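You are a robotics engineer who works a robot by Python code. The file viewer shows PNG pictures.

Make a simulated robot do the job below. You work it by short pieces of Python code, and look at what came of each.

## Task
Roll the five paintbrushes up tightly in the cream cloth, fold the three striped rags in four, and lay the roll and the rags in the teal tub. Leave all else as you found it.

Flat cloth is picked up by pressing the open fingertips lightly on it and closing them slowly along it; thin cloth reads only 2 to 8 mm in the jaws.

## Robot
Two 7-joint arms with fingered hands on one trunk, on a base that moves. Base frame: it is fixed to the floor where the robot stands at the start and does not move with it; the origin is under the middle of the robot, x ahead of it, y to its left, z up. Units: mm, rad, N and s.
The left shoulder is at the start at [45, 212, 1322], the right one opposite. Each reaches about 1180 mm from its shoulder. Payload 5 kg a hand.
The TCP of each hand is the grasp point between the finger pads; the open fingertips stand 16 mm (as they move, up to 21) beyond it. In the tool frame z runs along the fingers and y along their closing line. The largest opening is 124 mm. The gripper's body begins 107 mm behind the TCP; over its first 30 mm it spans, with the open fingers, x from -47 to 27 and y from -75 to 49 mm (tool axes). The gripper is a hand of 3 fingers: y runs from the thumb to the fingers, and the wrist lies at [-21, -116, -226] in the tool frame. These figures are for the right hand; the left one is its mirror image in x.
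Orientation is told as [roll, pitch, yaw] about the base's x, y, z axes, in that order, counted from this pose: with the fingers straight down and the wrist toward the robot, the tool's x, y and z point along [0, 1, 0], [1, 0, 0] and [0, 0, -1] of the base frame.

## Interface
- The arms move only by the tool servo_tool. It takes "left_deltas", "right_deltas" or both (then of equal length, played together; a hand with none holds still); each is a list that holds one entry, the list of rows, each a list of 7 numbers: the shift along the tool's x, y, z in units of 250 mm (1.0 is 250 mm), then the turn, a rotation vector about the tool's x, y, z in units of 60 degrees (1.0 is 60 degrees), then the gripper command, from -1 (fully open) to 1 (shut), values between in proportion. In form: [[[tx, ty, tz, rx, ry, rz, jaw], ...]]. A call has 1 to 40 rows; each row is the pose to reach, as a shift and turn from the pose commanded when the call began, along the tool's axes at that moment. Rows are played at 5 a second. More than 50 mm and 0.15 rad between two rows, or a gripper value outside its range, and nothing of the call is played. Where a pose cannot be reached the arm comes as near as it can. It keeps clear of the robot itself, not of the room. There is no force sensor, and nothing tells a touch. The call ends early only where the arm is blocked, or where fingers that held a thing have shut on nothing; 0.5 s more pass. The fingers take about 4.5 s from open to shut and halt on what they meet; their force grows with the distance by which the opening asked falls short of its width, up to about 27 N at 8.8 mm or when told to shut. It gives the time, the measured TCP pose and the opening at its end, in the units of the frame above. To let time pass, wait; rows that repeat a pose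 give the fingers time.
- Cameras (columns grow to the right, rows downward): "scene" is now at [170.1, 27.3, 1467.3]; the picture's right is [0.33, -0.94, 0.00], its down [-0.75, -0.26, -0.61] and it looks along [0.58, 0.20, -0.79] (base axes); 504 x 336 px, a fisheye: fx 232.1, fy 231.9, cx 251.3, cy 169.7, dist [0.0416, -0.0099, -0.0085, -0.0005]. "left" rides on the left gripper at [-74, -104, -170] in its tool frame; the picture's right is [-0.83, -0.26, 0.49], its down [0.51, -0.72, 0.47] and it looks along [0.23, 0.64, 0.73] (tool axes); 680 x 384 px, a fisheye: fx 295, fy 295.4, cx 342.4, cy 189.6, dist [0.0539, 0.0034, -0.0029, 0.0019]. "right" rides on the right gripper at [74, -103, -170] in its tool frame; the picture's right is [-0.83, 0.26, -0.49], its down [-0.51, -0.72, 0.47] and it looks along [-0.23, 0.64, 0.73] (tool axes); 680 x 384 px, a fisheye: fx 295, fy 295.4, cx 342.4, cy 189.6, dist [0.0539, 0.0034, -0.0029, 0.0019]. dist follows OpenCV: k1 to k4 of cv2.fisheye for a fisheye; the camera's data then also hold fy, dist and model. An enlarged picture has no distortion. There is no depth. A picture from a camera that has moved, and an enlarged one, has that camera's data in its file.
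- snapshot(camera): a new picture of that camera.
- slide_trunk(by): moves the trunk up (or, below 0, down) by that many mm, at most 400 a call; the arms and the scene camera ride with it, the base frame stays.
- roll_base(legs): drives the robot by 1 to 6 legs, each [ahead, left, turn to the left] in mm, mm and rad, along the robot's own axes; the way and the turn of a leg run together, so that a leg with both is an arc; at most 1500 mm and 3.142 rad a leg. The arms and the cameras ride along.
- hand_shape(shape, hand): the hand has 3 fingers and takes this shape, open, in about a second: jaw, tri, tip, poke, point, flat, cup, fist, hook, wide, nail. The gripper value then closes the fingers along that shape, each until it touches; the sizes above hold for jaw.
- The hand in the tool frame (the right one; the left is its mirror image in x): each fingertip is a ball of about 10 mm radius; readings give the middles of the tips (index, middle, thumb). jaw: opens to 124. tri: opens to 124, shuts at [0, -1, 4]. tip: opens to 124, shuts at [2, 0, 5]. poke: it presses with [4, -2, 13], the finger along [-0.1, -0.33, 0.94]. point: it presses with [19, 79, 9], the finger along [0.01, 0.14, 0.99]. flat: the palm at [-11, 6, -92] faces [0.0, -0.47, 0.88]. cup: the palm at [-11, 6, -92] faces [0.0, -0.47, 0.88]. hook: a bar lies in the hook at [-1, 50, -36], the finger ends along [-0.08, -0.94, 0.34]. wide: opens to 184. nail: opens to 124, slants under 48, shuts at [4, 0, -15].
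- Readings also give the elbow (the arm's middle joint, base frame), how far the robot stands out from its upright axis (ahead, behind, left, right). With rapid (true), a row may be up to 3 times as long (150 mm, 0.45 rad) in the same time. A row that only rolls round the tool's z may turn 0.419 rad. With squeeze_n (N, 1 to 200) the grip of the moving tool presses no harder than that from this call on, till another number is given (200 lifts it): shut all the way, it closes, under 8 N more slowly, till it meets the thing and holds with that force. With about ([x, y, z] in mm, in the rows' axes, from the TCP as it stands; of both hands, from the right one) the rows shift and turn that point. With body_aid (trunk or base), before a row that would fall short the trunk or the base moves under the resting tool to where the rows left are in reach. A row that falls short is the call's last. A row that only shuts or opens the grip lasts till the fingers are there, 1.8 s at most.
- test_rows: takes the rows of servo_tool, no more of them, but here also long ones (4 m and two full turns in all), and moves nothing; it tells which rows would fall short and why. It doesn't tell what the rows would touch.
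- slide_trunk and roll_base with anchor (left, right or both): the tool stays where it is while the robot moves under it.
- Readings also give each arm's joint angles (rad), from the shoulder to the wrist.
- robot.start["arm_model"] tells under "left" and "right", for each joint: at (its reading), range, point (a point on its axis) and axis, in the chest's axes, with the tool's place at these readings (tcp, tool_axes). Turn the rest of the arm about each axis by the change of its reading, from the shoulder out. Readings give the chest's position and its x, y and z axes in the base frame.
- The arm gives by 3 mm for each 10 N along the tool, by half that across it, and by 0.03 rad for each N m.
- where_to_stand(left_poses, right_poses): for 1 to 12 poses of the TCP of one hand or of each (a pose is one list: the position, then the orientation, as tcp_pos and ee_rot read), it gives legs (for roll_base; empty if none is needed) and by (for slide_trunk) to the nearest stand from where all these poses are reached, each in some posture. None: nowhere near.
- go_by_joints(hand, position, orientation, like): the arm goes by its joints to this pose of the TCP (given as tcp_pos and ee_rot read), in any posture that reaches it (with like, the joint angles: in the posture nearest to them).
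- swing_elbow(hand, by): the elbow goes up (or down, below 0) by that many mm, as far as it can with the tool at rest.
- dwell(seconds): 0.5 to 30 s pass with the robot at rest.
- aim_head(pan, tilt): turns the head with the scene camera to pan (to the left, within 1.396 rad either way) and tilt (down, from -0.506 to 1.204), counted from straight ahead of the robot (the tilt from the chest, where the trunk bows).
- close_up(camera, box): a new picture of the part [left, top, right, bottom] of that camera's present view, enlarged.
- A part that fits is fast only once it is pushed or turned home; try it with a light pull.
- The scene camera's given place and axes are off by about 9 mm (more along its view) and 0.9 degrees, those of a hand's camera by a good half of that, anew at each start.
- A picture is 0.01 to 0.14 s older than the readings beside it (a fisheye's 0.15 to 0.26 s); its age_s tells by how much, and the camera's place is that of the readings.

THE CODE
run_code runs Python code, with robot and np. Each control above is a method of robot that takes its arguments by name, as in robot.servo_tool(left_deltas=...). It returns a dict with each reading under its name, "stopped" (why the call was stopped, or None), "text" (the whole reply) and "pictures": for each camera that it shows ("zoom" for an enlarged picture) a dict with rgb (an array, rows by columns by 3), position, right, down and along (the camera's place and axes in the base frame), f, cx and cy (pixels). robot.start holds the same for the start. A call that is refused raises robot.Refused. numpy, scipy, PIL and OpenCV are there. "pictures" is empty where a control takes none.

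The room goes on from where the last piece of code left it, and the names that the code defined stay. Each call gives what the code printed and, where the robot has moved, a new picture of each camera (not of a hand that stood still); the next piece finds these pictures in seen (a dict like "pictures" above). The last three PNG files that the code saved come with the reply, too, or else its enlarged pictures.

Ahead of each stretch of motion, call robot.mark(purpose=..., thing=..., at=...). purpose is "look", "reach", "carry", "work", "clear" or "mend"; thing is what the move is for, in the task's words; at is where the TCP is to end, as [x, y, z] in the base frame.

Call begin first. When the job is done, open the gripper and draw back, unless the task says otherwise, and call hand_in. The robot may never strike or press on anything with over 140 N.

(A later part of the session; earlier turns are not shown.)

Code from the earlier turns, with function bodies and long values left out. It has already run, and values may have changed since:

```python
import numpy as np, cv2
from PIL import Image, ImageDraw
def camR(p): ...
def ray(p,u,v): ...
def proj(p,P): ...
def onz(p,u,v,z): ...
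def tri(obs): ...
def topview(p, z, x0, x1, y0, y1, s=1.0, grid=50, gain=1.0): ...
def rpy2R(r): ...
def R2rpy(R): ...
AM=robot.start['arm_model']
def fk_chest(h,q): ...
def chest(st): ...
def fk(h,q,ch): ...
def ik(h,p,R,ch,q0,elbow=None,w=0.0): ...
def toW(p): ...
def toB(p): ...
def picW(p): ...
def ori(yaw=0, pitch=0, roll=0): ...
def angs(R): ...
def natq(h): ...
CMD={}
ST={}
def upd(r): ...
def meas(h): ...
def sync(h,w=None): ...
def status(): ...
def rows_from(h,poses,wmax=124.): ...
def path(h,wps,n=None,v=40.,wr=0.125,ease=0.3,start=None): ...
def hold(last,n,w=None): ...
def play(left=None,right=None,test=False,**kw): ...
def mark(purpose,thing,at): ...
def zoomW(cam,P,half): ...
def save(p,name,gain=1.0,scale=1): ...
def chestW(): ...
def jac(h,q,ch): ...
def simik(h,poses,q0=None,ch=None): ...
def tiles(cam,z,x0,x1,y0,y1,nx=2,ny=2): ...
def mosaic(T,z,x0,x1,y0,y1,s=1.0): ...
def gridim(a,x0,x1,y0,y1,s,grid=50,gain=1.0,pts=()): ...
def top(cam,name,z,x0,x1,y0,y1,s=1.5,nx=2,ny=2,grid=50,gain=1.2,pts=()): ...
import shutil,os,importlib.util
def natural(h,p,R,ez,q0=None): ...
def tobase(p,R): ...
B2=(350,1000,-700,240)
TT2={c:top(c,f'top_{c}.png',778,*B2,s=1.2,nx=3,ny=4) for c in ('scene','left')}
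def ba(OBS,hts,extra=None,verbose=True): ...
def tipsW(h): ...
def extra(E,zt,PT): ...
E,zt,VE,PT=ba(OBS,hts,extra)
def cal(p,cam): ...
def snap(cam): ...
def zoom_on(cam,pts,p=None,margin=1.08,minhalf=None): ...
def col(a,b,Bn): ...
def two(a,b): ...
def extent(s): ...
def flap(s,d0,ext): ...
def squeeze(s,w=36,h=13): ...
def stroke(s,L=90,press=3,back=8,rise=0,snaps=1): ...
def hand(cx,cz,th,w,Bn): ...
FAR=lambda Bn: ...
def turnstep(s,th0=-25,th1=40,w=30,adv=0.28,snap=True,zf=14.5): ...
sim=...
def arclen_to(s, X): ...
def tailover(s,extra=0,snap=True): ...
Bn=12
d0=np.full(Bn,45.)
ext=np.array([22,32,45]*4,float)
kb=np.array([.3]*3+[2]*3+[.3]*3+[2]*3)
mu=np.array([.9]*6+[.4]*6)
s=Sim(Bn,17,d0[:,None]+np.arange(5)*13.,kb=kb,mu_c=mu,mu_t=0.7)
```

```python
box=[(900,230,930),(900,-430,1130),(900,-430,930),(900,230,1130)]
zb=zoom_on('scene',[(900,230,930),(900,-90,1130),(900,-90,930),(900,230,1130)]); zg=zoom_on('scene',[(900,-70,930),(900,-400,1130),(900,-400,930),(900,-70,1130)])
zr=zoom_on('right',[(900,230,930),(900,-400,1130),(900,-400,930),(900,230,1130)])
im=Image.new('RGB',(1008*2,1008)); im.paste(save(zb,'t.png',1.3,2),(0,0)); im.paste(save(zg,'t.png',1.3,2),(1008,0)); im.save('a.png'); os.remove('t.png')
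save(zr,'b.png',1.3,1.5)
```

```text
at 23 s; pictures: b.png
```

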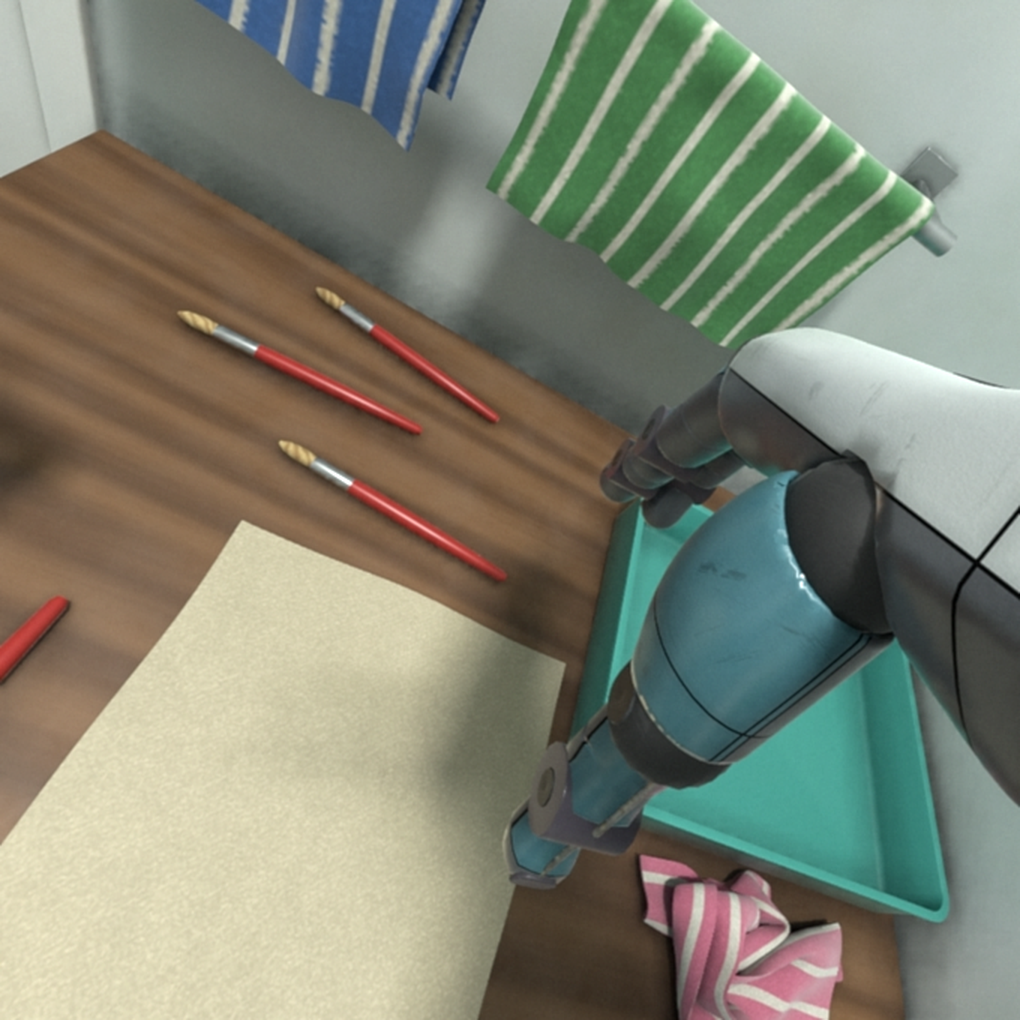

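View /workdir/runs/start0/a.png

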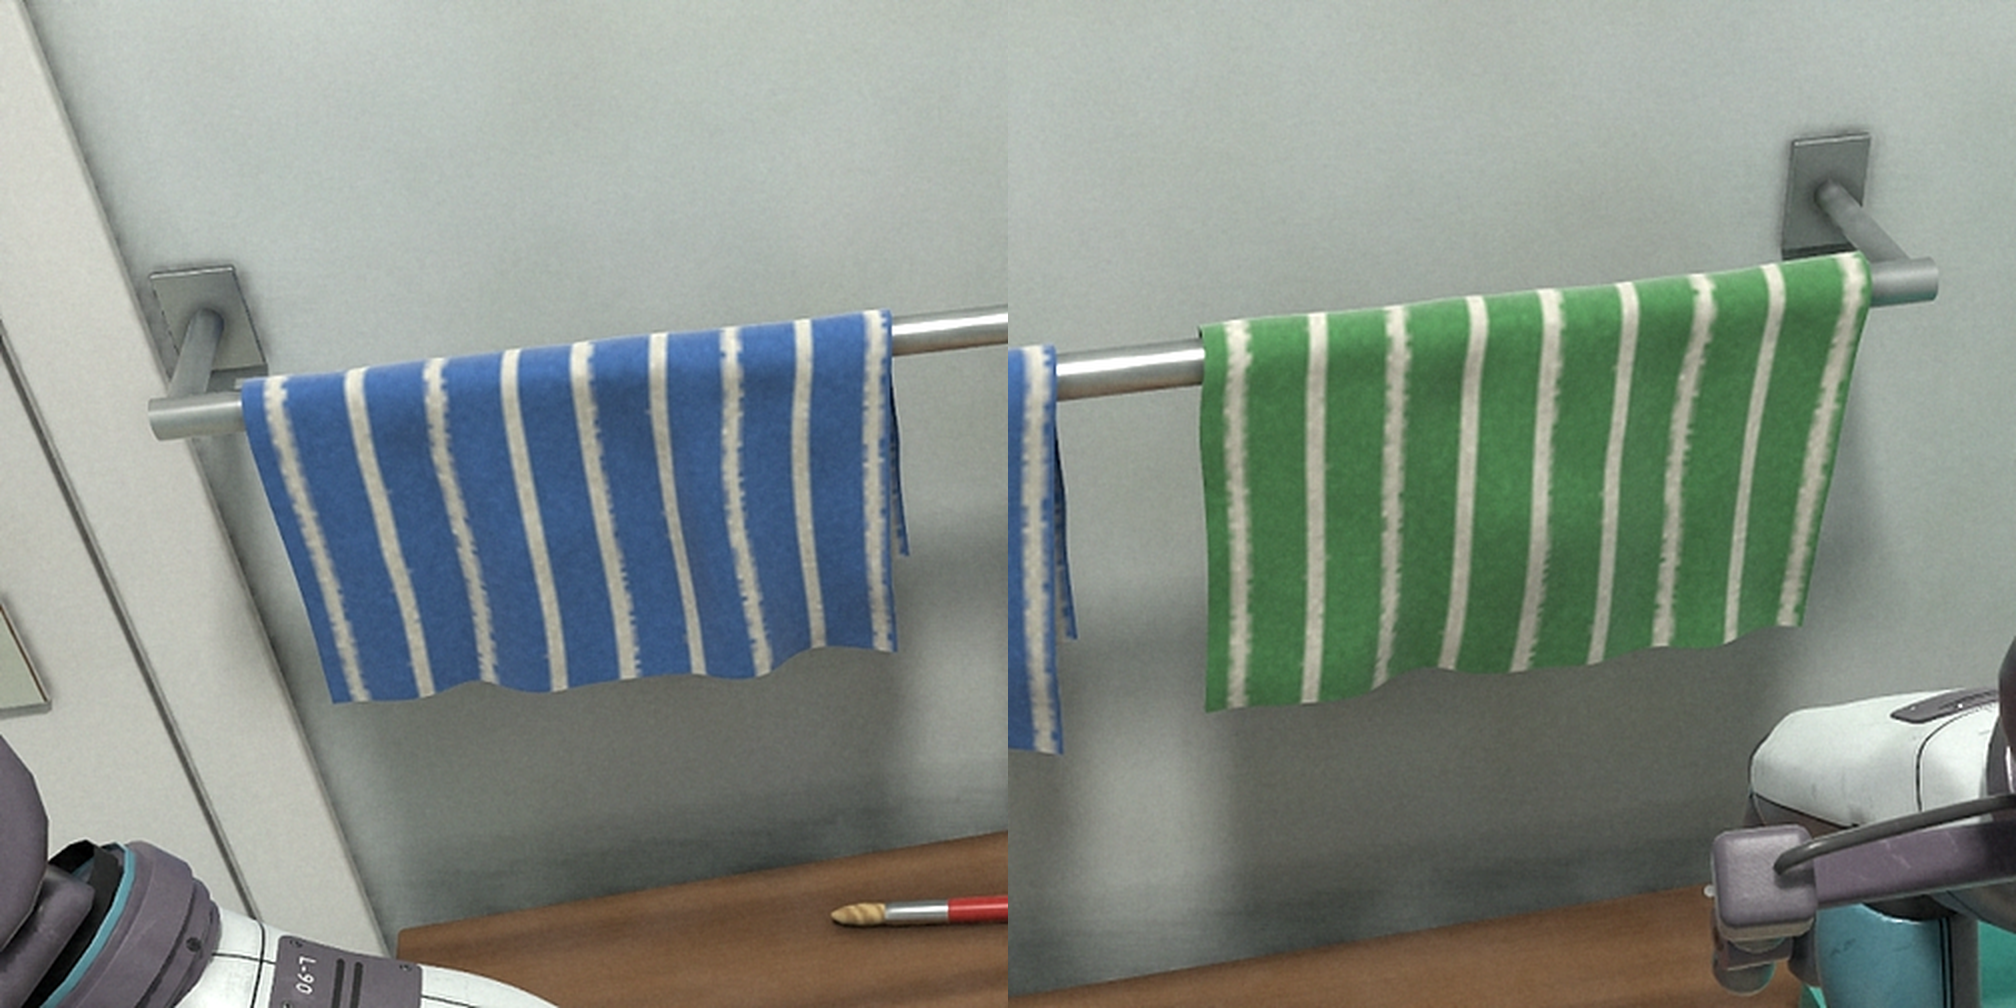

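```python
def T2(*obs): 
    X,res=tri([(p,u/k,v/k) for p,u,v,k in obs]); return X,res
print('blue BR front',T2((zb,897,652,2),(zr,409,151,1.5)))
print('blue BR back',T2((zb,908,555,2),(zr,451,100,1.5)))
print('green BL',T2((zg,1206-1008,711,2),(zr,487,186,1.5)))
print('rail R end',T2((zg,1936-1008,278,2),(zr,948,246,1.5)))
print('plate top L',T2((zg,1793-1008,140,2),(zr,930,147,1.5)))
def onx(p,u,v,X):
    d=ray(p,u,v); o=p['position']; return o+d*(X-o[0])/d[0]
Xr=T2((zg,1936-1008,278,2),(zr,948,246,1.5))[0][0]
for n,(p,u,v) in dict(railL=(zb,153,418),bTL=(zb,242,381),bTR=(zb,889,310),bBL=(zb,332,703),gTL=(zg,1199-1008,328),gTR=(zg,1863-1008,253),gBR=(zg,1803-1008,626)).items(): print(n,onx(p,u/2,v/2,Xr-(10 if n[1]=='B' else 0)))
for z in (835,845,855): print(z,onz(zr,945/1.5,920/1.5,z),onz(zr,630/1.5,503/1.5,z))
a=cal(TT2['left'][0],'left')
def from_mosaic(p,cam,c,r_,s,B,z0=778):
    P=np.array([B[1]-r_/s,B[3]-c/s,z0]); u,v=proj(p,P); return cal(p,cam),u,v
print('tub near-left rim',tri([from_mosaic(TT2['left'][0],'left',848,480,1.2,B2),from_mosaic(TT2['scene'][0],'scene',745,440,1.2,B2)]))
```

```text
blue BR front (array([894.4, -56.9, 958.2]), array([1., 1.]))
blue BR back (array([916.1, -67.9, 994.4]), array([0.4, 0.4]))
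green BL (array([ 895.3, -112.4,  968.8]), array([0.8, 0.8]))
rail R end (array([ 904.7, -392. , 1110.7]), array([1.3, 1.3]))
plate top L (array([ 988.4, -366.1, 1132. ]), array([0.3, 0.3]))
railL [ 904.7  212.  1106.8]
bTL [ 904.7  176.5 1118.2]
bTR [ 904.7  -70.7 1119.7]
bBL [894.7 183.1 970.6]
gTL [ 904.7 -120.4 1120.8]
gTR [ 904.7 -363.1 1123.1]
gBR [ 894.7 -353.5  970.5]
835 [ 592.8 -686.3  835. ] [ 823.1 -337.4  835. ]
845 [ 590.  -671.6  845. ] [ 813.7 -332.5  845. ]
855 [ 587.1 -656.9  855. ] [ 804.4 -327.7  855. ]
tub near-left rim (array([ 586.6, -352.4,  835.5]), array([0.5, 0.5]))
at 23 s; pictures: none, as the robot has not moved
```

```python
BR={b:((PT[b+'h']+PT[b+'t'])/2,np.degrees(np.arctan2(*(PT[b+'h']-PT[b+'t'])[[1,0]]))-90) for b in 'ABCDE'}; print(BR)
def check(left=None,right=None):
    for h,x in (('left',left),('right',right)):
        if not x: continue
        o=simik(h,x); el=np.array([k[1][3] for k in o]); q=np.array([k[0] for k in o]); rg=np.array(AM[h]['range'])
        print(h,'rows',len(x),'err',round(max(k[2] for k in o),1),round(max(k[3] for k in o),3),'elbow min',el.min(0).round(),'max',el.max(0).round(),'end',el[-1].round(),'margin',np.minimum(q-rg[:,0],rg[:,1]-q).min(0).round(2).tolist())
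mark('reach','paintbrush',[601,105,815])
upd(robot.hand_shape(shape='nail',hand='left')); upd(robot.hand_shape(shape='nail',hand='right'))
pl=path('left',[((601,105.6,825),ori(BR['A'][1]),26)],n=16)
pr=path('right',[((700,-180,900),ori(BR['C'][1]),50),((739,-164.5,825),None,26)],n=16)
check(pl,pr)
play(pl,pr); status(); print(ST['left_fingertips'],ST['right_fingertips'])
```

```text
{'A': (array([600.8, 105.6, 781.2]), np.float64(-87.4936155898467)), 'B': (array([492.4, -22.8, 781.6]), np.float64(88.25247188612019)), 'C': (array([ 739.2, -164.5,  781.2]), np.float64(-6.342994464270987)), 'D': (array([820.5, -49.2, 781.2]), np.float64(2.3736830979286196)), 'E': (array([ 898.3, -107.1,  781.2]), np.float64(-9.594989021072337))}
left rows 16 err 0.1 0.0 elbow min [ 296.  527. 1058.] max [ 309.  545. 1094.] end [ 296.  527. 1058.] margin [1.88, 1.18, 1.62, 0.62, 1.37, 0.78, 2.2]
right rows 16 err 0.1 0.0 elbow min [ 199. -476.  937.] max [ 243. -373.  975.] end [ 243. -373.  937.] margin [1.89, 0.78, 2.02, 0.29, 2.36, 0.25, 2.38]
left W [601.4 105.9 826. ] ypr [-87.4  -0.2   0.3] w 28.6 | cmd-meas [-0.4 -0.3 -1. ] [ 0.2  0.3 -0.1] elbow [ 296.  529. 1059.] q [1.0, 0.79, -0.95, 1.77, 1.43, -1.11, -0.8]
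right W [ 739.3 -165.2  825.2] ypr [-6.4 -0.1 -0.2] w 27.1 | cmd-meas [-0.3  0.7 -0.2] [0.2 0.1 0.1] elbow [ 242. -370.  936.] q [0.79, 0.38, -0.53, 1.69, 0.2, -1.37, 0.61]
t 28.8 stopped None trunk [-509.0, 55.0]
[[-4.5, 23.7, -14.1], [13.1, -3.7, -56.6], [-2.7, -25.5, -16.6]] [[4.7, 21.9, -15.4], [-12.3, -4.0, -56.2], [2.9, -23.3, -16.6]]
at 29 s; pictures: scene, right, left
```

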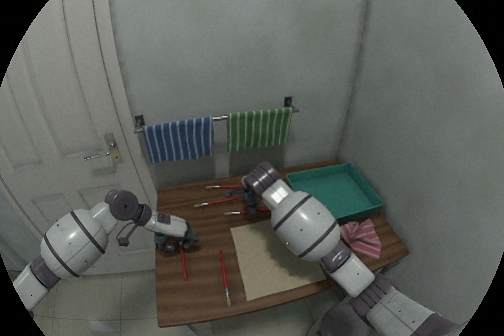

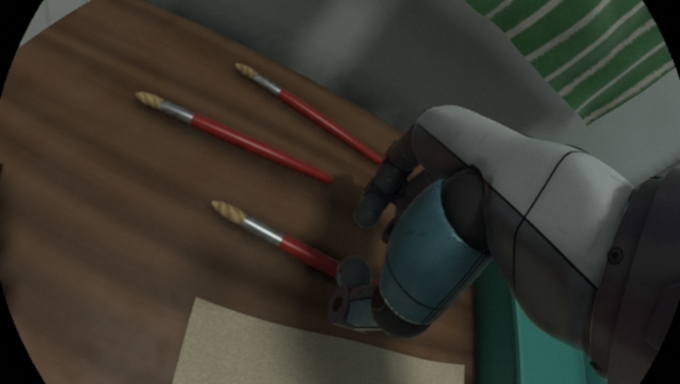

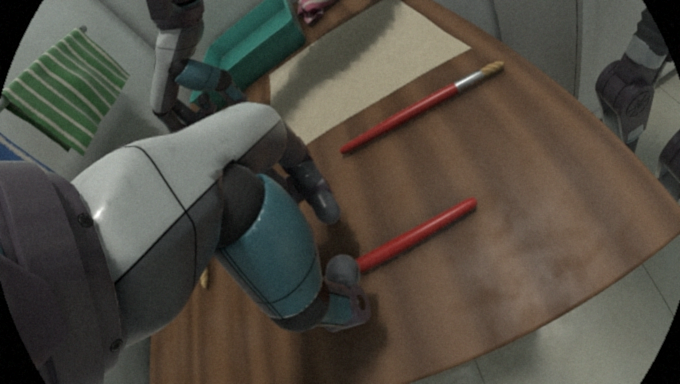

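```python
def overlay(z,name,pts=(),balls=(),gain=1.5,scale=1.0,lines=()):
    im=Image.fromarray(np.clip(z['rgb']*gain,0,255).astype(np.uint8)); 
    if scale!=1: im=im.resize((int(im.width*scale),int(im.height*scale)),Image.LANCZOS)
    d=ImageDraw.Draw(im)
    for t in balls:
        u,v=(proj(z,t)+.5)*scale; rr=scale*10*z['f']/((t-z['position'])@z['along']); d.ellipse([u-rr,v-rr,u+rr,v+rr],outline=(0,255,0))
    for t in pts:
        u,v=(proj(z,t)+.5)*scale; d.line([u-5,v,u+5,v],fill=(0,255,255)); d.line([u,v-5,u,v+5],fill=(0,255,255))
    for a,b in lines:
        d.line([tuple((proj(z,a)+.5)*scale),tuple((proj(z,b)+.5)*scale)],fill=(255,255,0))
    if name: im.save(name)
    return im
def side(ims,name):
    W=sum(i.width for i in ims); H=max(i.height for i in ims); o=Image.new('RGB',(W,H)); x=0
    for i in ims: o.paste(i,(x,0)); x+=i.width
    o.save(name)
zl=zoom_on('left',[*tipsW('left')[[0,2]],PT['At'],PT['Bt']],margin=1.2); zr=zoom_on('right',[*tipsW('right')[[0,2]],PT['Ch'],PT['FL']],margin=1.2)
side([overlay(zl,None,PT.values(),tipsW('left'),lines=[(PT['Ah'],PT['At'])]),overlay(zr,None,PT.values(),tipsW('right'),lines=[(PT['Ch'],PT['Ct'])])],'a.png')
zs=zoom_on('scene',tipsW('left'),margin=2.2); overlay(zs,'b.png',PT.values(),tipsW('left'),scale=1.4)
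```

```text
at 29 s; pictures: a.png, b.png
```

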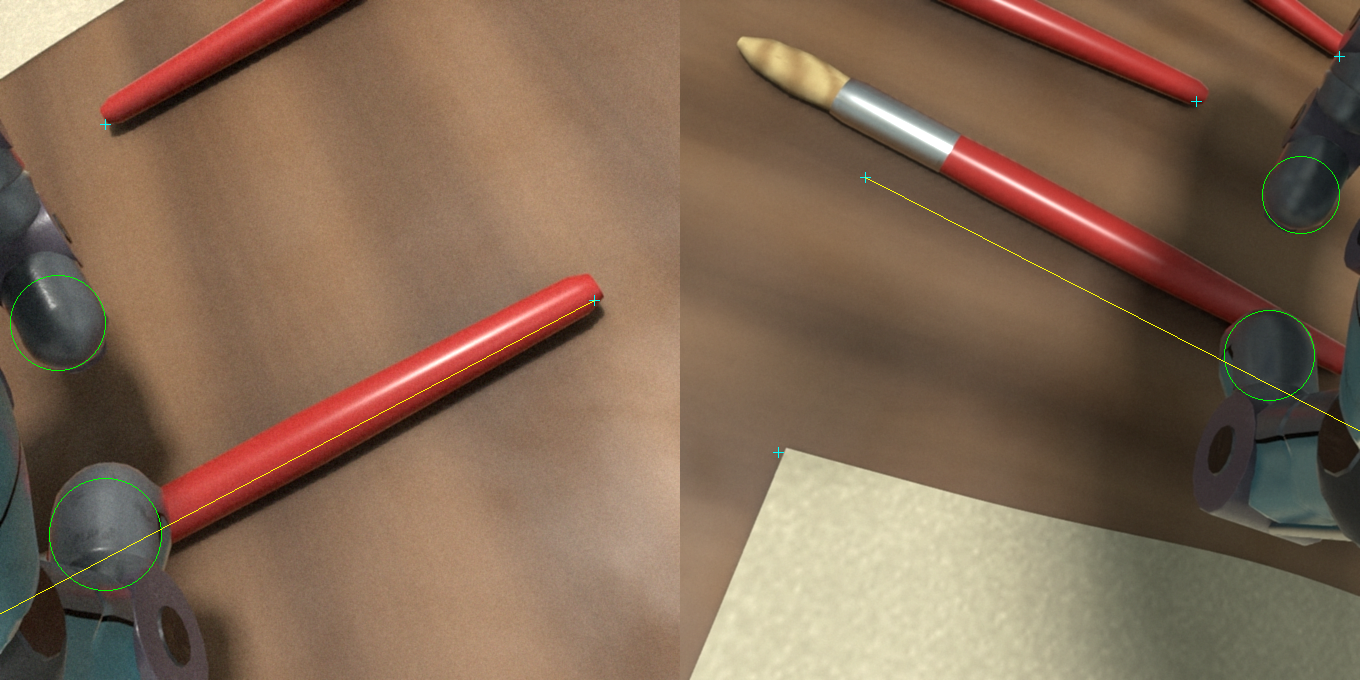

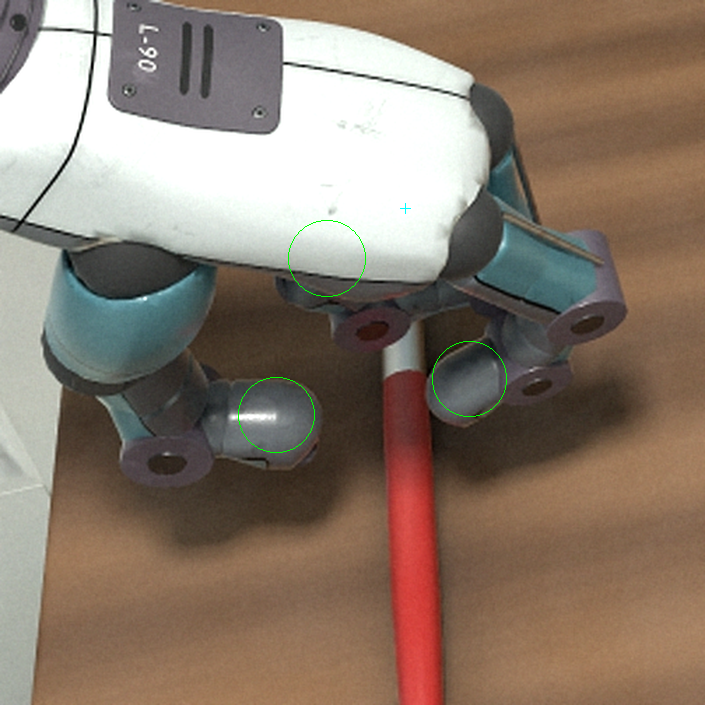

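```python
Bx=(640,960,-330,90)
a=gridim(mosaic(tiles('right',781,*Bx),781,*Bx,1.5),*Bx,1.5,gain=1.3,pts=PT.values())
b=gridim(mosaic(tiles('scene',781,*Bx),781,*Bx,1.5),*Bx,1.5,gain=1.3,pts=PT.values())
side([a,b],'a.png'); print(proj(zr,PT['Ch']),proj(zr,PT['FL']),PT['Ch'])
```

```text
[184.8 176.9] [ 97.8 451.8] [750.4 -64.2 781.1]
at 29 s; pictures: a.png
```

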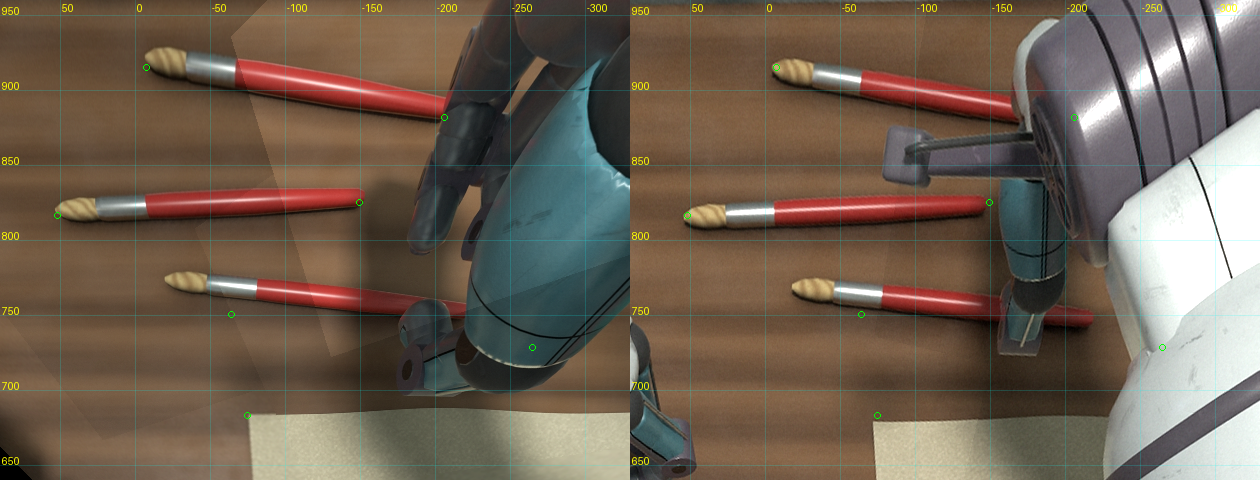

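```python
mark('reach','paintbrush',[601,104,775])
pl=path('left',[((601,104.5,795),None,25),((601,104.5,775),None,25)],v=8)
pr=path('right',[((758,-124,812),None,25),((761,-119,795),None,25),((761,-119,775),None,25)],v=12)
n=max(len(pl),len(pr))
pl=path('left',[((601,104.5,795),None,25),((601,104.5,775),None,25)],n=n)
play(pl,pr); status(); print(ST['left_fingertips'],ST['right_fingertips'])
def handzoom(h,margin=2.6,extra=(),gain=1.5):
    z=zoom_on(h,[*tipsW(h)[[0,2]],*extra],margin=margin,minhalf=45); return overlay(z,None,gain=gain)
side([handzoom('left'),handzoom('right')],'a.png')
```

```text
left W [600.9 104.7 776. ] ypr [-87.4  -0.2   0.3] w 26.6 | cmd-meas [ 0.1 -0.2 -1. ] [ 0.2  0.3 -0.1] elbow [ 289.  517. 1040.] q [0.95, 0.76, -0.97, 1.7, 1.41, -1.06, -0.86]
right W [ 761.  -119.9  777.4] ypr [-6.5 -0.3 -0.1] w 27.3 | cmd-meas [ 0.   0.9 -2.4] [0.1 0.3 0.1] elbow [ 256. -330.  928.] q [0.81, 0.29, -0.59, 1.55, 0.12, -1.28, 0.65]
t 31.6 stopped None trunk [-509.0, 55.0]
[[-5.4, 22.5, -14.9], [13.1, -5.6, -56.5], [-2.7, -22.6, -17.2]] [[4.4, 22.3, -14.6], [-13.3, -3.7, -56.3], [2.9, -23.3, -16.6]]
at 32 s; pictures: scene, right, left, a.png
```

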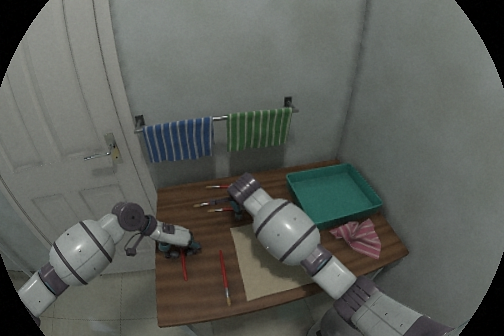

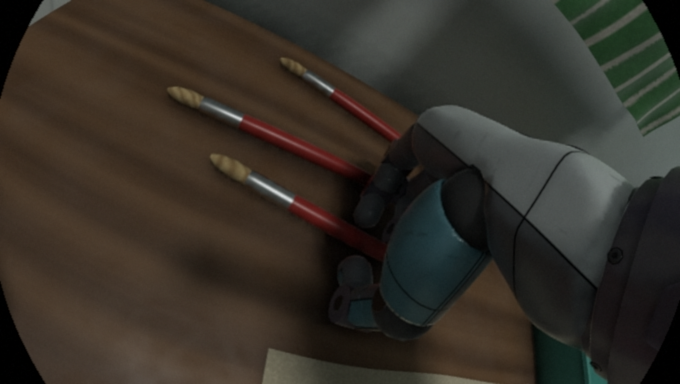

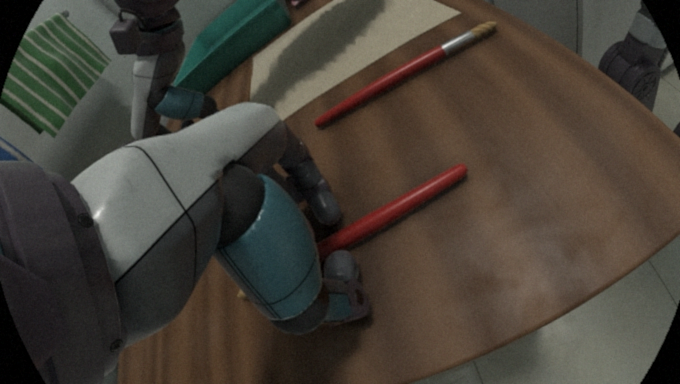

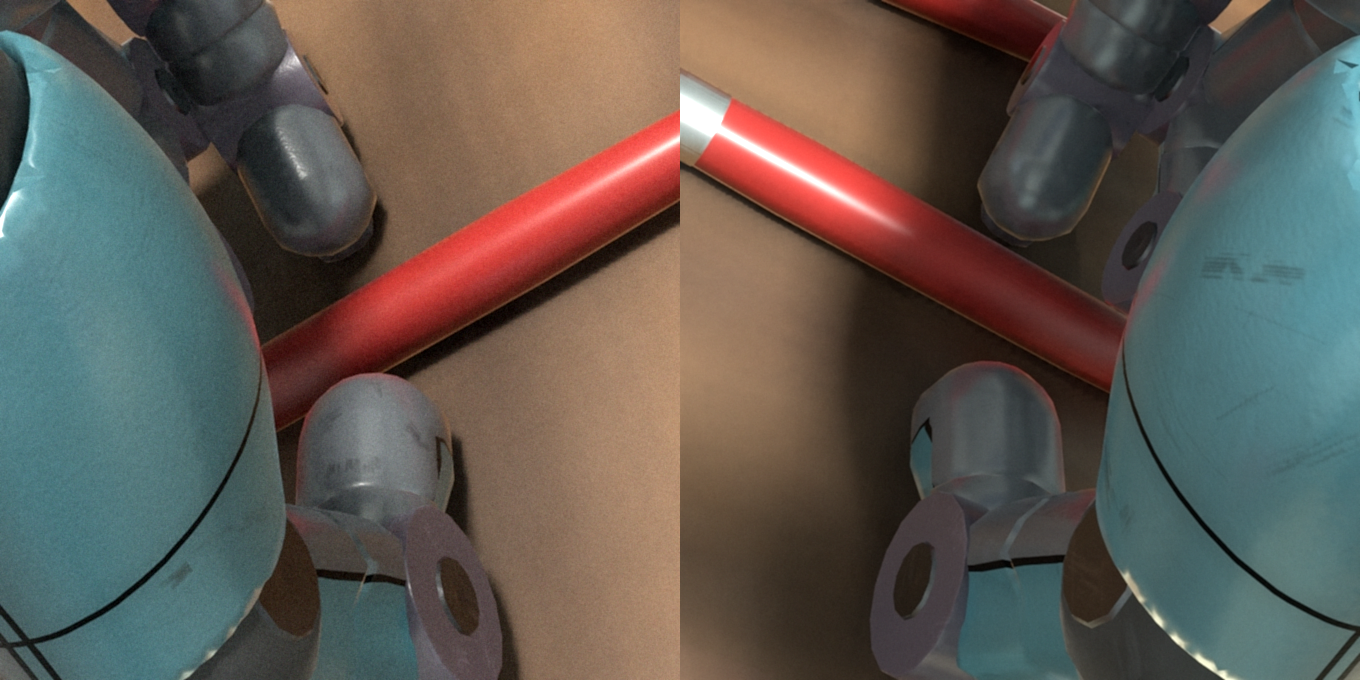

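```python
zl2=zoom_on('left',[PT['At']],minhalf=50); zr2=zoom_on('right',[(770,-19,783)],minhalf=50)
side([overlay(zl2,None,[PT['At']]),overlay(zr2,None,[(770,-19,783)])],'a.png')
print(zl2['position'],zr2['position'])
```

```text
[524.4 207.2 948.1] [667.2 -31.8 945.4]
at 32 s; pictures: a.png
```

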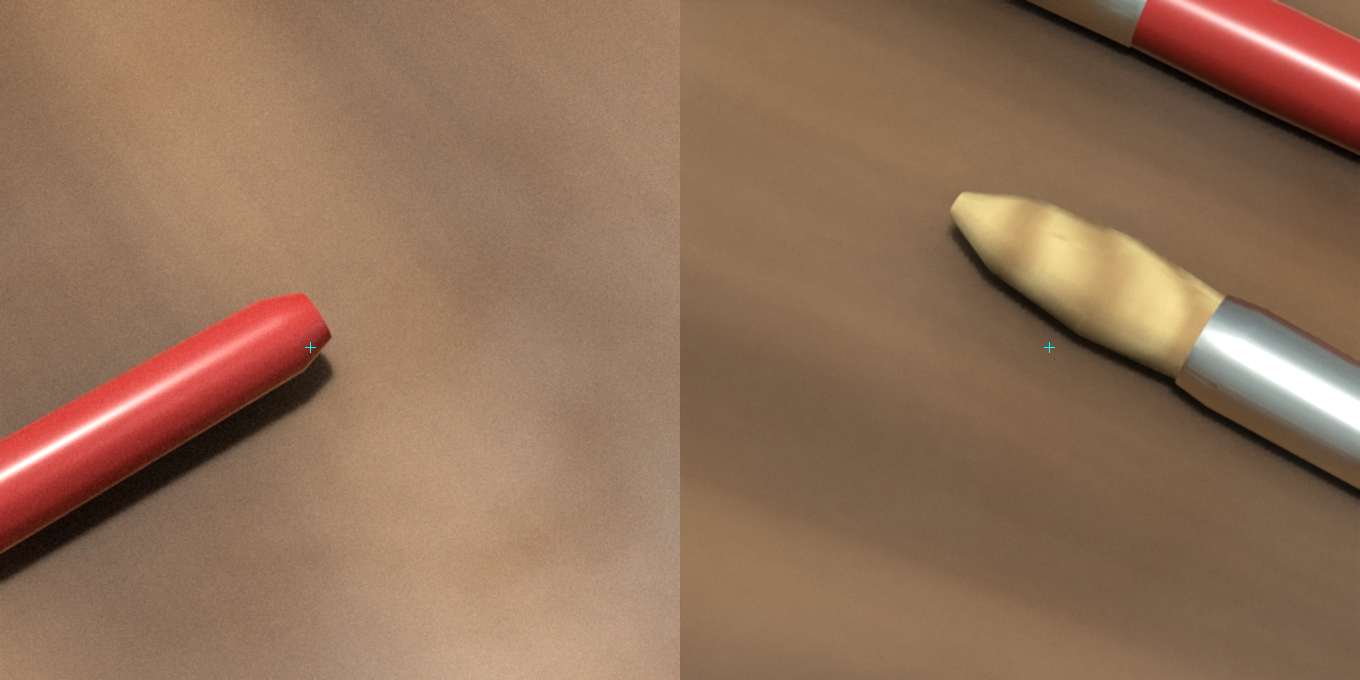

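```python
a=gridim(mosaic(tiles('right',781,*Bx),781,*Bx,1.5),*Bx,1.5,gain=1.3,pts=list(PT.values())+list(tipsW('right')))
b=gridim(mosaic(tiles('scene',781,*Bx),781,*Bx,1.5),*Bx,1.5,gain=1.3,pts=PT.values())
side([a,b],'a.png')
print(tri([(zl,595,286),(zl2,318,313),from_mosaic(TT2['left'][0],'left',171,603,1.2,B2)]))
print(onz(zr2,277,200,783),onz(zr,60,43,783))
```

```text
(array([499.6, 101.6, 787.3]), array([0.1, 0.8, 0.9]))
[782.3  -3.9 783. ] [772.  -21.1 783. ]
at 32 s; pictures: a.png
```

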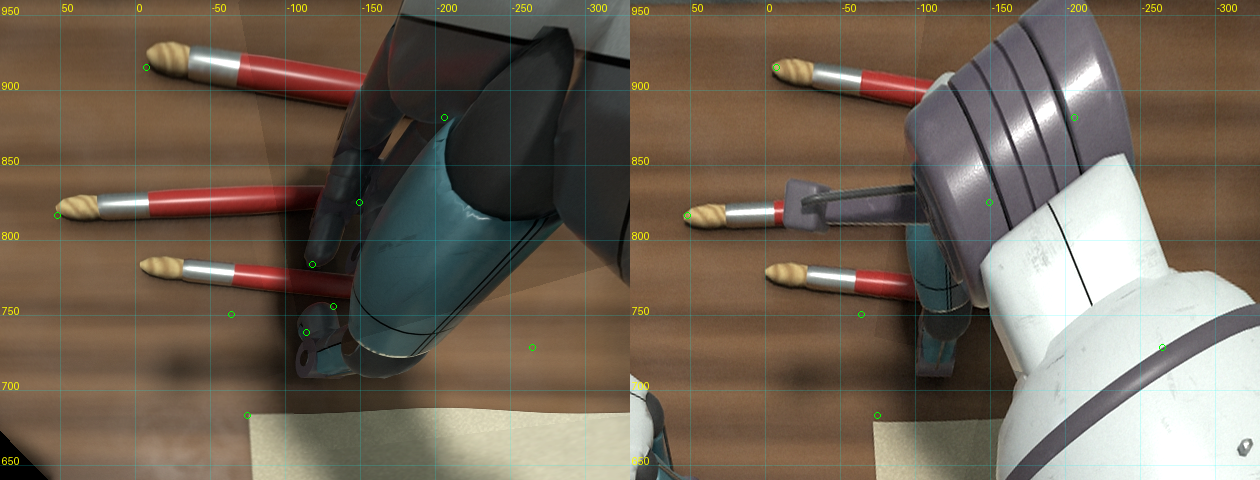

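```python
zr3=zoom_on('right',[(782,-4,783)],minhalf=50)
def bristle_tip(z):
    a=z['rgb'].astype(int); m=(a[...,0]>a[...,2]+45)&(a[...,1]>0.8*a[...,0])&(a[...,0]>110); ys,xs=np.nonzero(m); P=np.array([onz(z,x,y,783) for x,y in zip(xs[::25],ys[::25])]); P=P[abs(P[:,0]-780)<20]; return P[P[:,1].argmax()]
print(bristle_tip(zr2),bristle_tip(zr3))
pl=path('left',[((601,104,773),None,25)],n=4)
pr=path('right',[((767,-112,776),None,25),((768,-106,771.5),None,25)],n=4)
play(pl,pr); status()
play(hold(CMD['left'],3,0),hold(CMD['right'],3,0),squeeze_n=5); status(); print(ST['left_fingertips'],ST['right_fingertips'])
side([handzoom('left'),handzoom('right')],'a.png')
```

```text
[783.6  -4.  783. ] [782.8  -3.8 783. ]
left W [600.8 103.6 775.4] ypr [-87.4  -0.3   0.3] w 25.3 | cmd-meas [ 0.2  0.4 -2.4] [ 0.3  0.3 -0.1] elbow [ 288.  516. 1039.] q [0.95, 0.75, -0.97, 1.7, 1.41, -1.06, -0.86]
right W [ 768.3 -107.5  777. ] ypr [-6.7 -0.3  0.3] w 25.5 | cmd-meas [-0.3  1.5 -5.5] [-0.3  0.3  0.4] elbow [ 263. -320.  929.] q [0.82, 0.27, -0.59, 1.52, 0.11, -1.28, 0.65]
t 32.9 stopped None trunk [-509.0, 55.0]
left W [600.6 103.7 775. ] ypr [-87.4  -0.2   0.3] w 7.2 | cmd-meas [ 0.4  0.3 -2. ] [ 0.2  0.3 -0.1] elbow [ 288.  516. 1039.] q [0.95, 0.75, -0.97, 1.7, 1.41, -1.06, -0.86]
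right W [ 768.9 -105.9  776.1] ypr [-6.5 -0.2  0.3] w 9.8 | cmd-meas [-0.9 -0.1 -4.6] [-0.3  0.3  0.1] elbow [ 264. -318.  929.] q [0.82, 0.27, -0.59, 1.52, 0.11, -1.28, 0.65]
t 35.0 stopped None trunk [-509.0, 55.0]
[[-5.6, 12.0, -15.8], [12.1, -4.5, -68.2], [-3.3, -15.5, -17.5]] [[6.2, 12.2, -16.0], [-13.0, -3.6, -67.3], [3.4, -17.0, -17.2]]
at 35 s; pictures: scene, right, left, a.png
```

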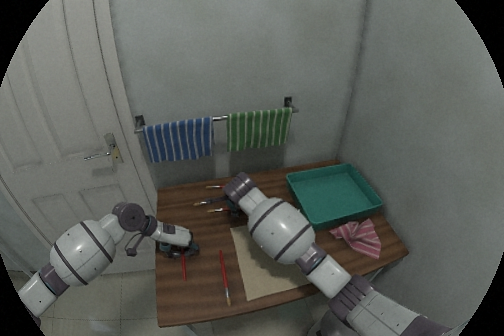

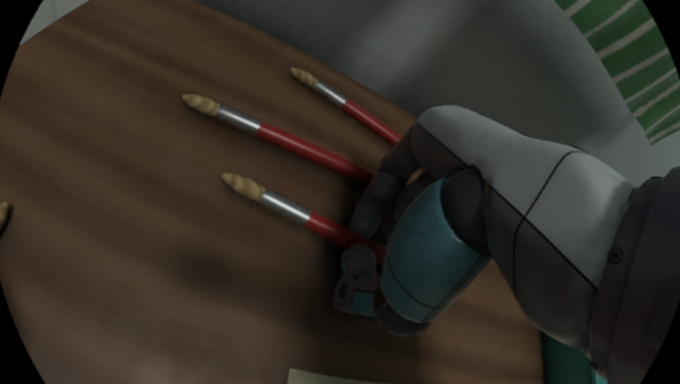

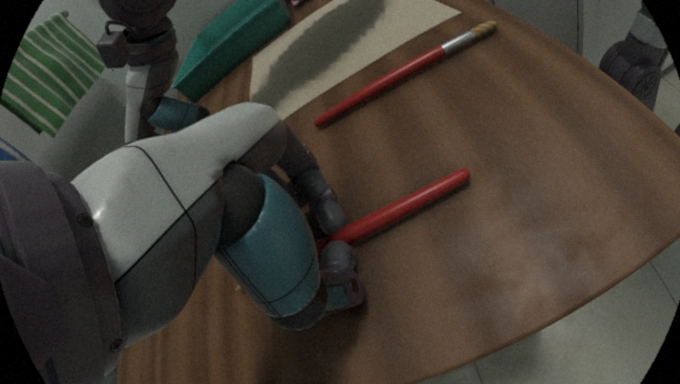

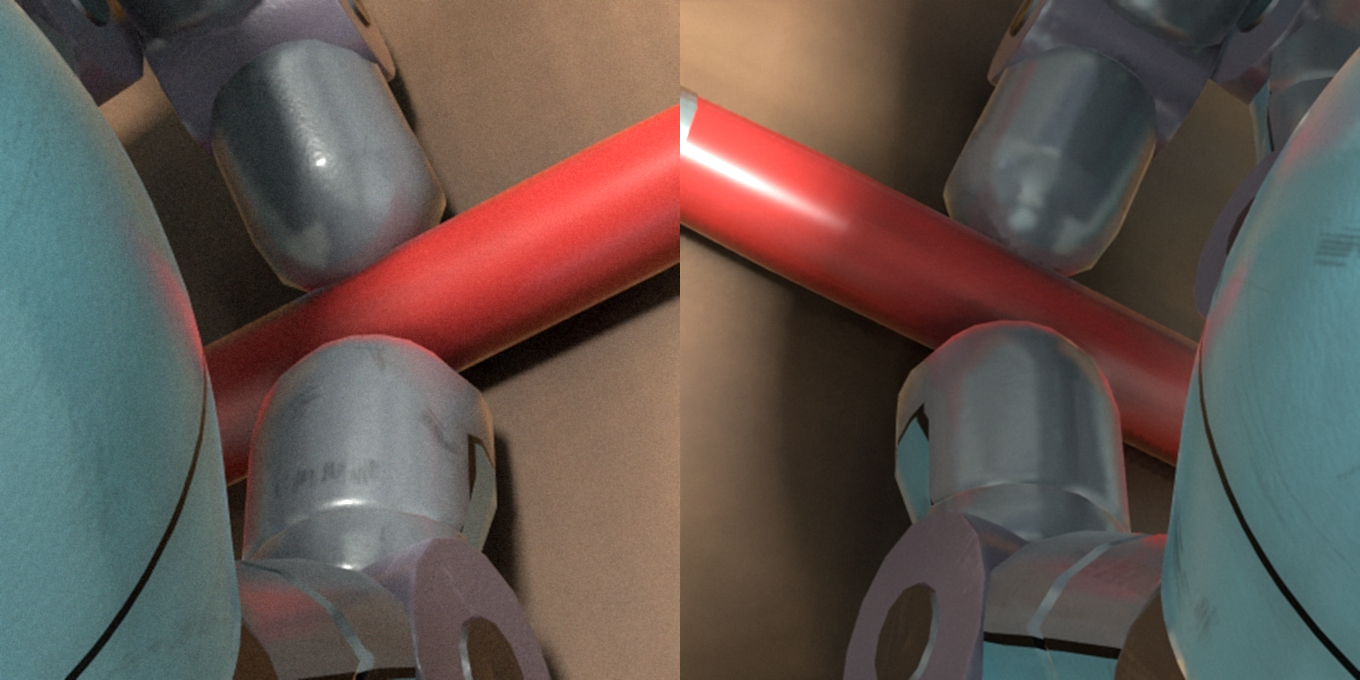

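```python
ZT=779.5
def lift(h,dz,step=8):
    p,R,w=CMD[h]; n=int(np.ceil(dz/step)); return [[p+[0,0,dz*(i+1)/n],R,w] for i in range(n)]
mark('carry','paintbrush',[596,-207,790])
a=lift('right',24); pr=a+path('right',[((700,-150,822),ori(-2)),((597,-207,805),ori(0)),((597,-207,792),None)],start=a[-1],v=28)
a=lift('left',24); pl=a+path('left',[((600,90,830),ori(-50)),((590,70,840),ori(0))],start=a[-1])
check(pl,pr); play(pl,pr); status()
Bc=(480,720,-380,-40)
def brushline(cam,z,B,s=2.0,nx=2,ny=2,T=None):
    T=T or tiles(cam,z,*B,nx,ny); return mosaic(T,z,*B,s)
a=gridim(brushline('right',802,Bc),*Bc,2.0,gain=1.3,grid=20,pts=[CMD['right'][0]])
side([a,overlay(zoom_on('left',[(597,-100,800),(597,-310,800),(560,-200,850)],margin=1.3),None)],'a.png')
```

```text
left rows 20 err 0.1 0.0 elbow min [238. 449. 951.] max [ 292.  536. 1048.] end [238. 449. 951.] margin [1.88, 0.97, 1.6, 0.42, 1.45, 0.47, 2.04]
right rows 14 err 0.1 0.0 elbow min [ 110. -455.  925.] max [ 268. -319.  934.] end [ 110. -453.  927.] margin [1.65, 0.67, 1.97, 0.49, 2.58, 0.63, 2.36]
left W [590.1  70.2 840.4] ypr [-0.  -0.2  0.1] w 6.8 | cmd-meas [-0.1 -0.2 -0.4] [-0.1  0.2  0. ] elbow [235. 445. 947.] q [0.72, 0.56, -0.79, 2.09, 0.17, -1.54, 0.95]
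right W [ 596.5 -206.6  792.5] ypr [-0.2  0.3 -0. ] w 7.9 | cmd-meas [ 0.5 -0.4 -0.5] [-0.  -0.3  0.2] elbow [ 112. -455.  929.] q [0.51, 0.58, -0.48, 2.0, 0.27, -1.31, 0.6]
t 39.6 stopped None trunk [-509.0, 55.0]
at 40 s; pictures: scene, right, left, a.png
```

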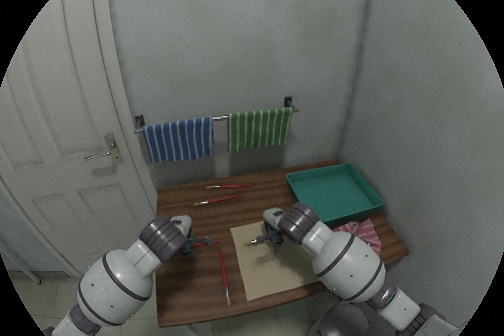

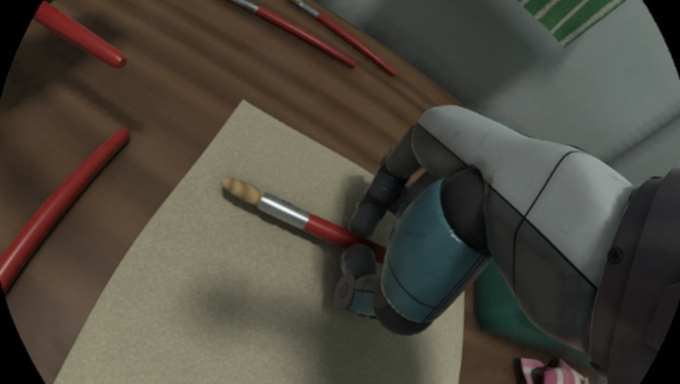

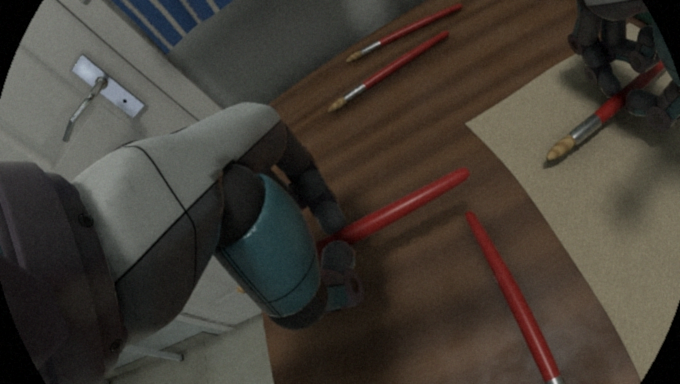

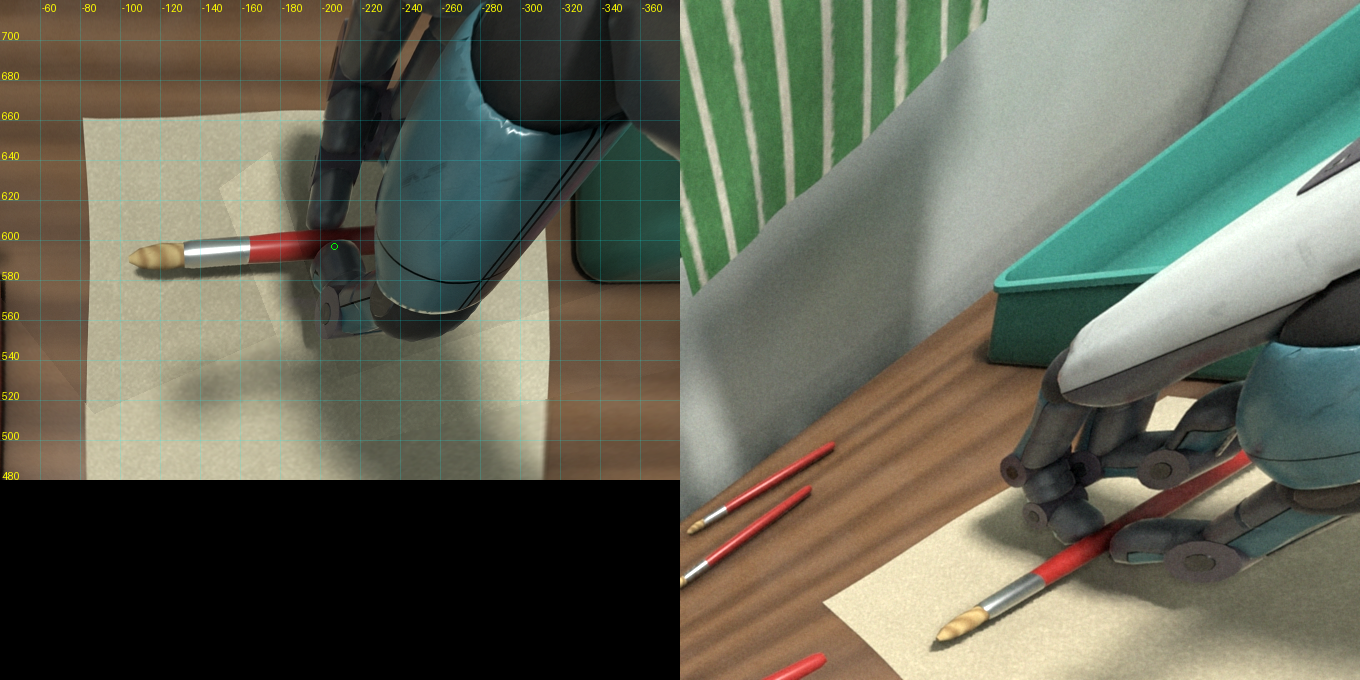

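```python
def redfit(cam,z,B,s=2.0,nx=1,ny=2,T=None,name=None):
    T=T or tiles(cam,z,*B,nx,ny); a=mosaic(T,z,*B,s).astype(float)
    m=((a[...,0]>1.9*a[...,1])&(a[...,0]>1.7*a[...,2])&(a[...,0]>45)).astype(np.uint8); m=cv2.morphologyEx(m,cv2.MORPH_CLOSE,np.ones((7,7),np.uint8))
    n,lab,stt,_=cv2.connectedComponentsWithStats(m); out=[]
    for i in range(1,n):
        if stt[i,4]<150*s*s: continue
        r_,c=np.nonzero(lab==i); P=np.stack([B[1]-(r_+.5)/s,B[3]-(c+.5)/s],-1); mu=P.mean(0); u=np.linalg.svd(P-mu,full_matrices=False)[2][0]; u=u*np.sign(u[1]+1e-9); t=(P-mu)@u
        lo,hi=np.percentile(t,[12,88]); k=(t>lo)&(t<hi); nrm=np.array([u[1],-u[0]]); pf=np.polyfit(t[k],((P-mu)@nrm)[k],1); u2=u+nrm*pf[0]; u2/=np.linalg.norm(u2); mu=mu+nrm*pf[1]
        out.append((mu+u2*t.min(),mu+u2*t.max(),round(float(np.degrees(np.arctan2(-u2[0],u2[1]))),1)))
    return out
print('in left hand',redfit('left',850.5,(540,640,-60,80)),CMD['left'][0])
mark('carry','paintbrush',[597,-208,780])
pr=path('right',[((597,-208,780),ori(-4))],n=4); pr+=hold(pr[-1],3,22)
play(right=pr); status()
mark('clear','paintbrush',[560,-390,890])
a=lift('right',24,12); pr=a+path('right',[((580,-260,860),None,26),((560,-390,890),ori(10),26)],start=a[-1])
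check(None,pr)
```

```text
in left hand [(array([585.3, -32.3]), array([589.8,  80.1]), -2.3)] [590.  70. 840.]
left W [589.9  70.2 840.5] ypr [-0.  -0.2  0.2] w 6.8 | cmd-meas [ 0.1 -0.2 -0.5] [-0.2  0.2  0. ] elbow [235. 445. 947.] q [0.72, 0.56, -0.79, 2.09, 0.17, -1.54, 0.95]
right W [ 597.  -208.5  780.2] ypr [-4.3  0.1  0. ] w 22.1 | cmd-meas [-0.   0.5 -0.2] [-0.  -0.1  0.3] elbow [ 107. -444.  920.] q [0.49, 0.56, -0.48, 1.99, 0.2, -1.32, 0.66]
t 42.2 stopped None trunk [-509.0, 55.0]
right rows 10 err 0.2 0.001 elbow min [  43. -594.  923.] max [ 114. -447. 1051.] end [  43. -594. 1051.] margin [1.5, 0.96, 2.09, 0.38, 2.05, 0.59, 2.35]
at 42 s; pictures: scene, right, 160_zoom.png, 161_zoom.png
```

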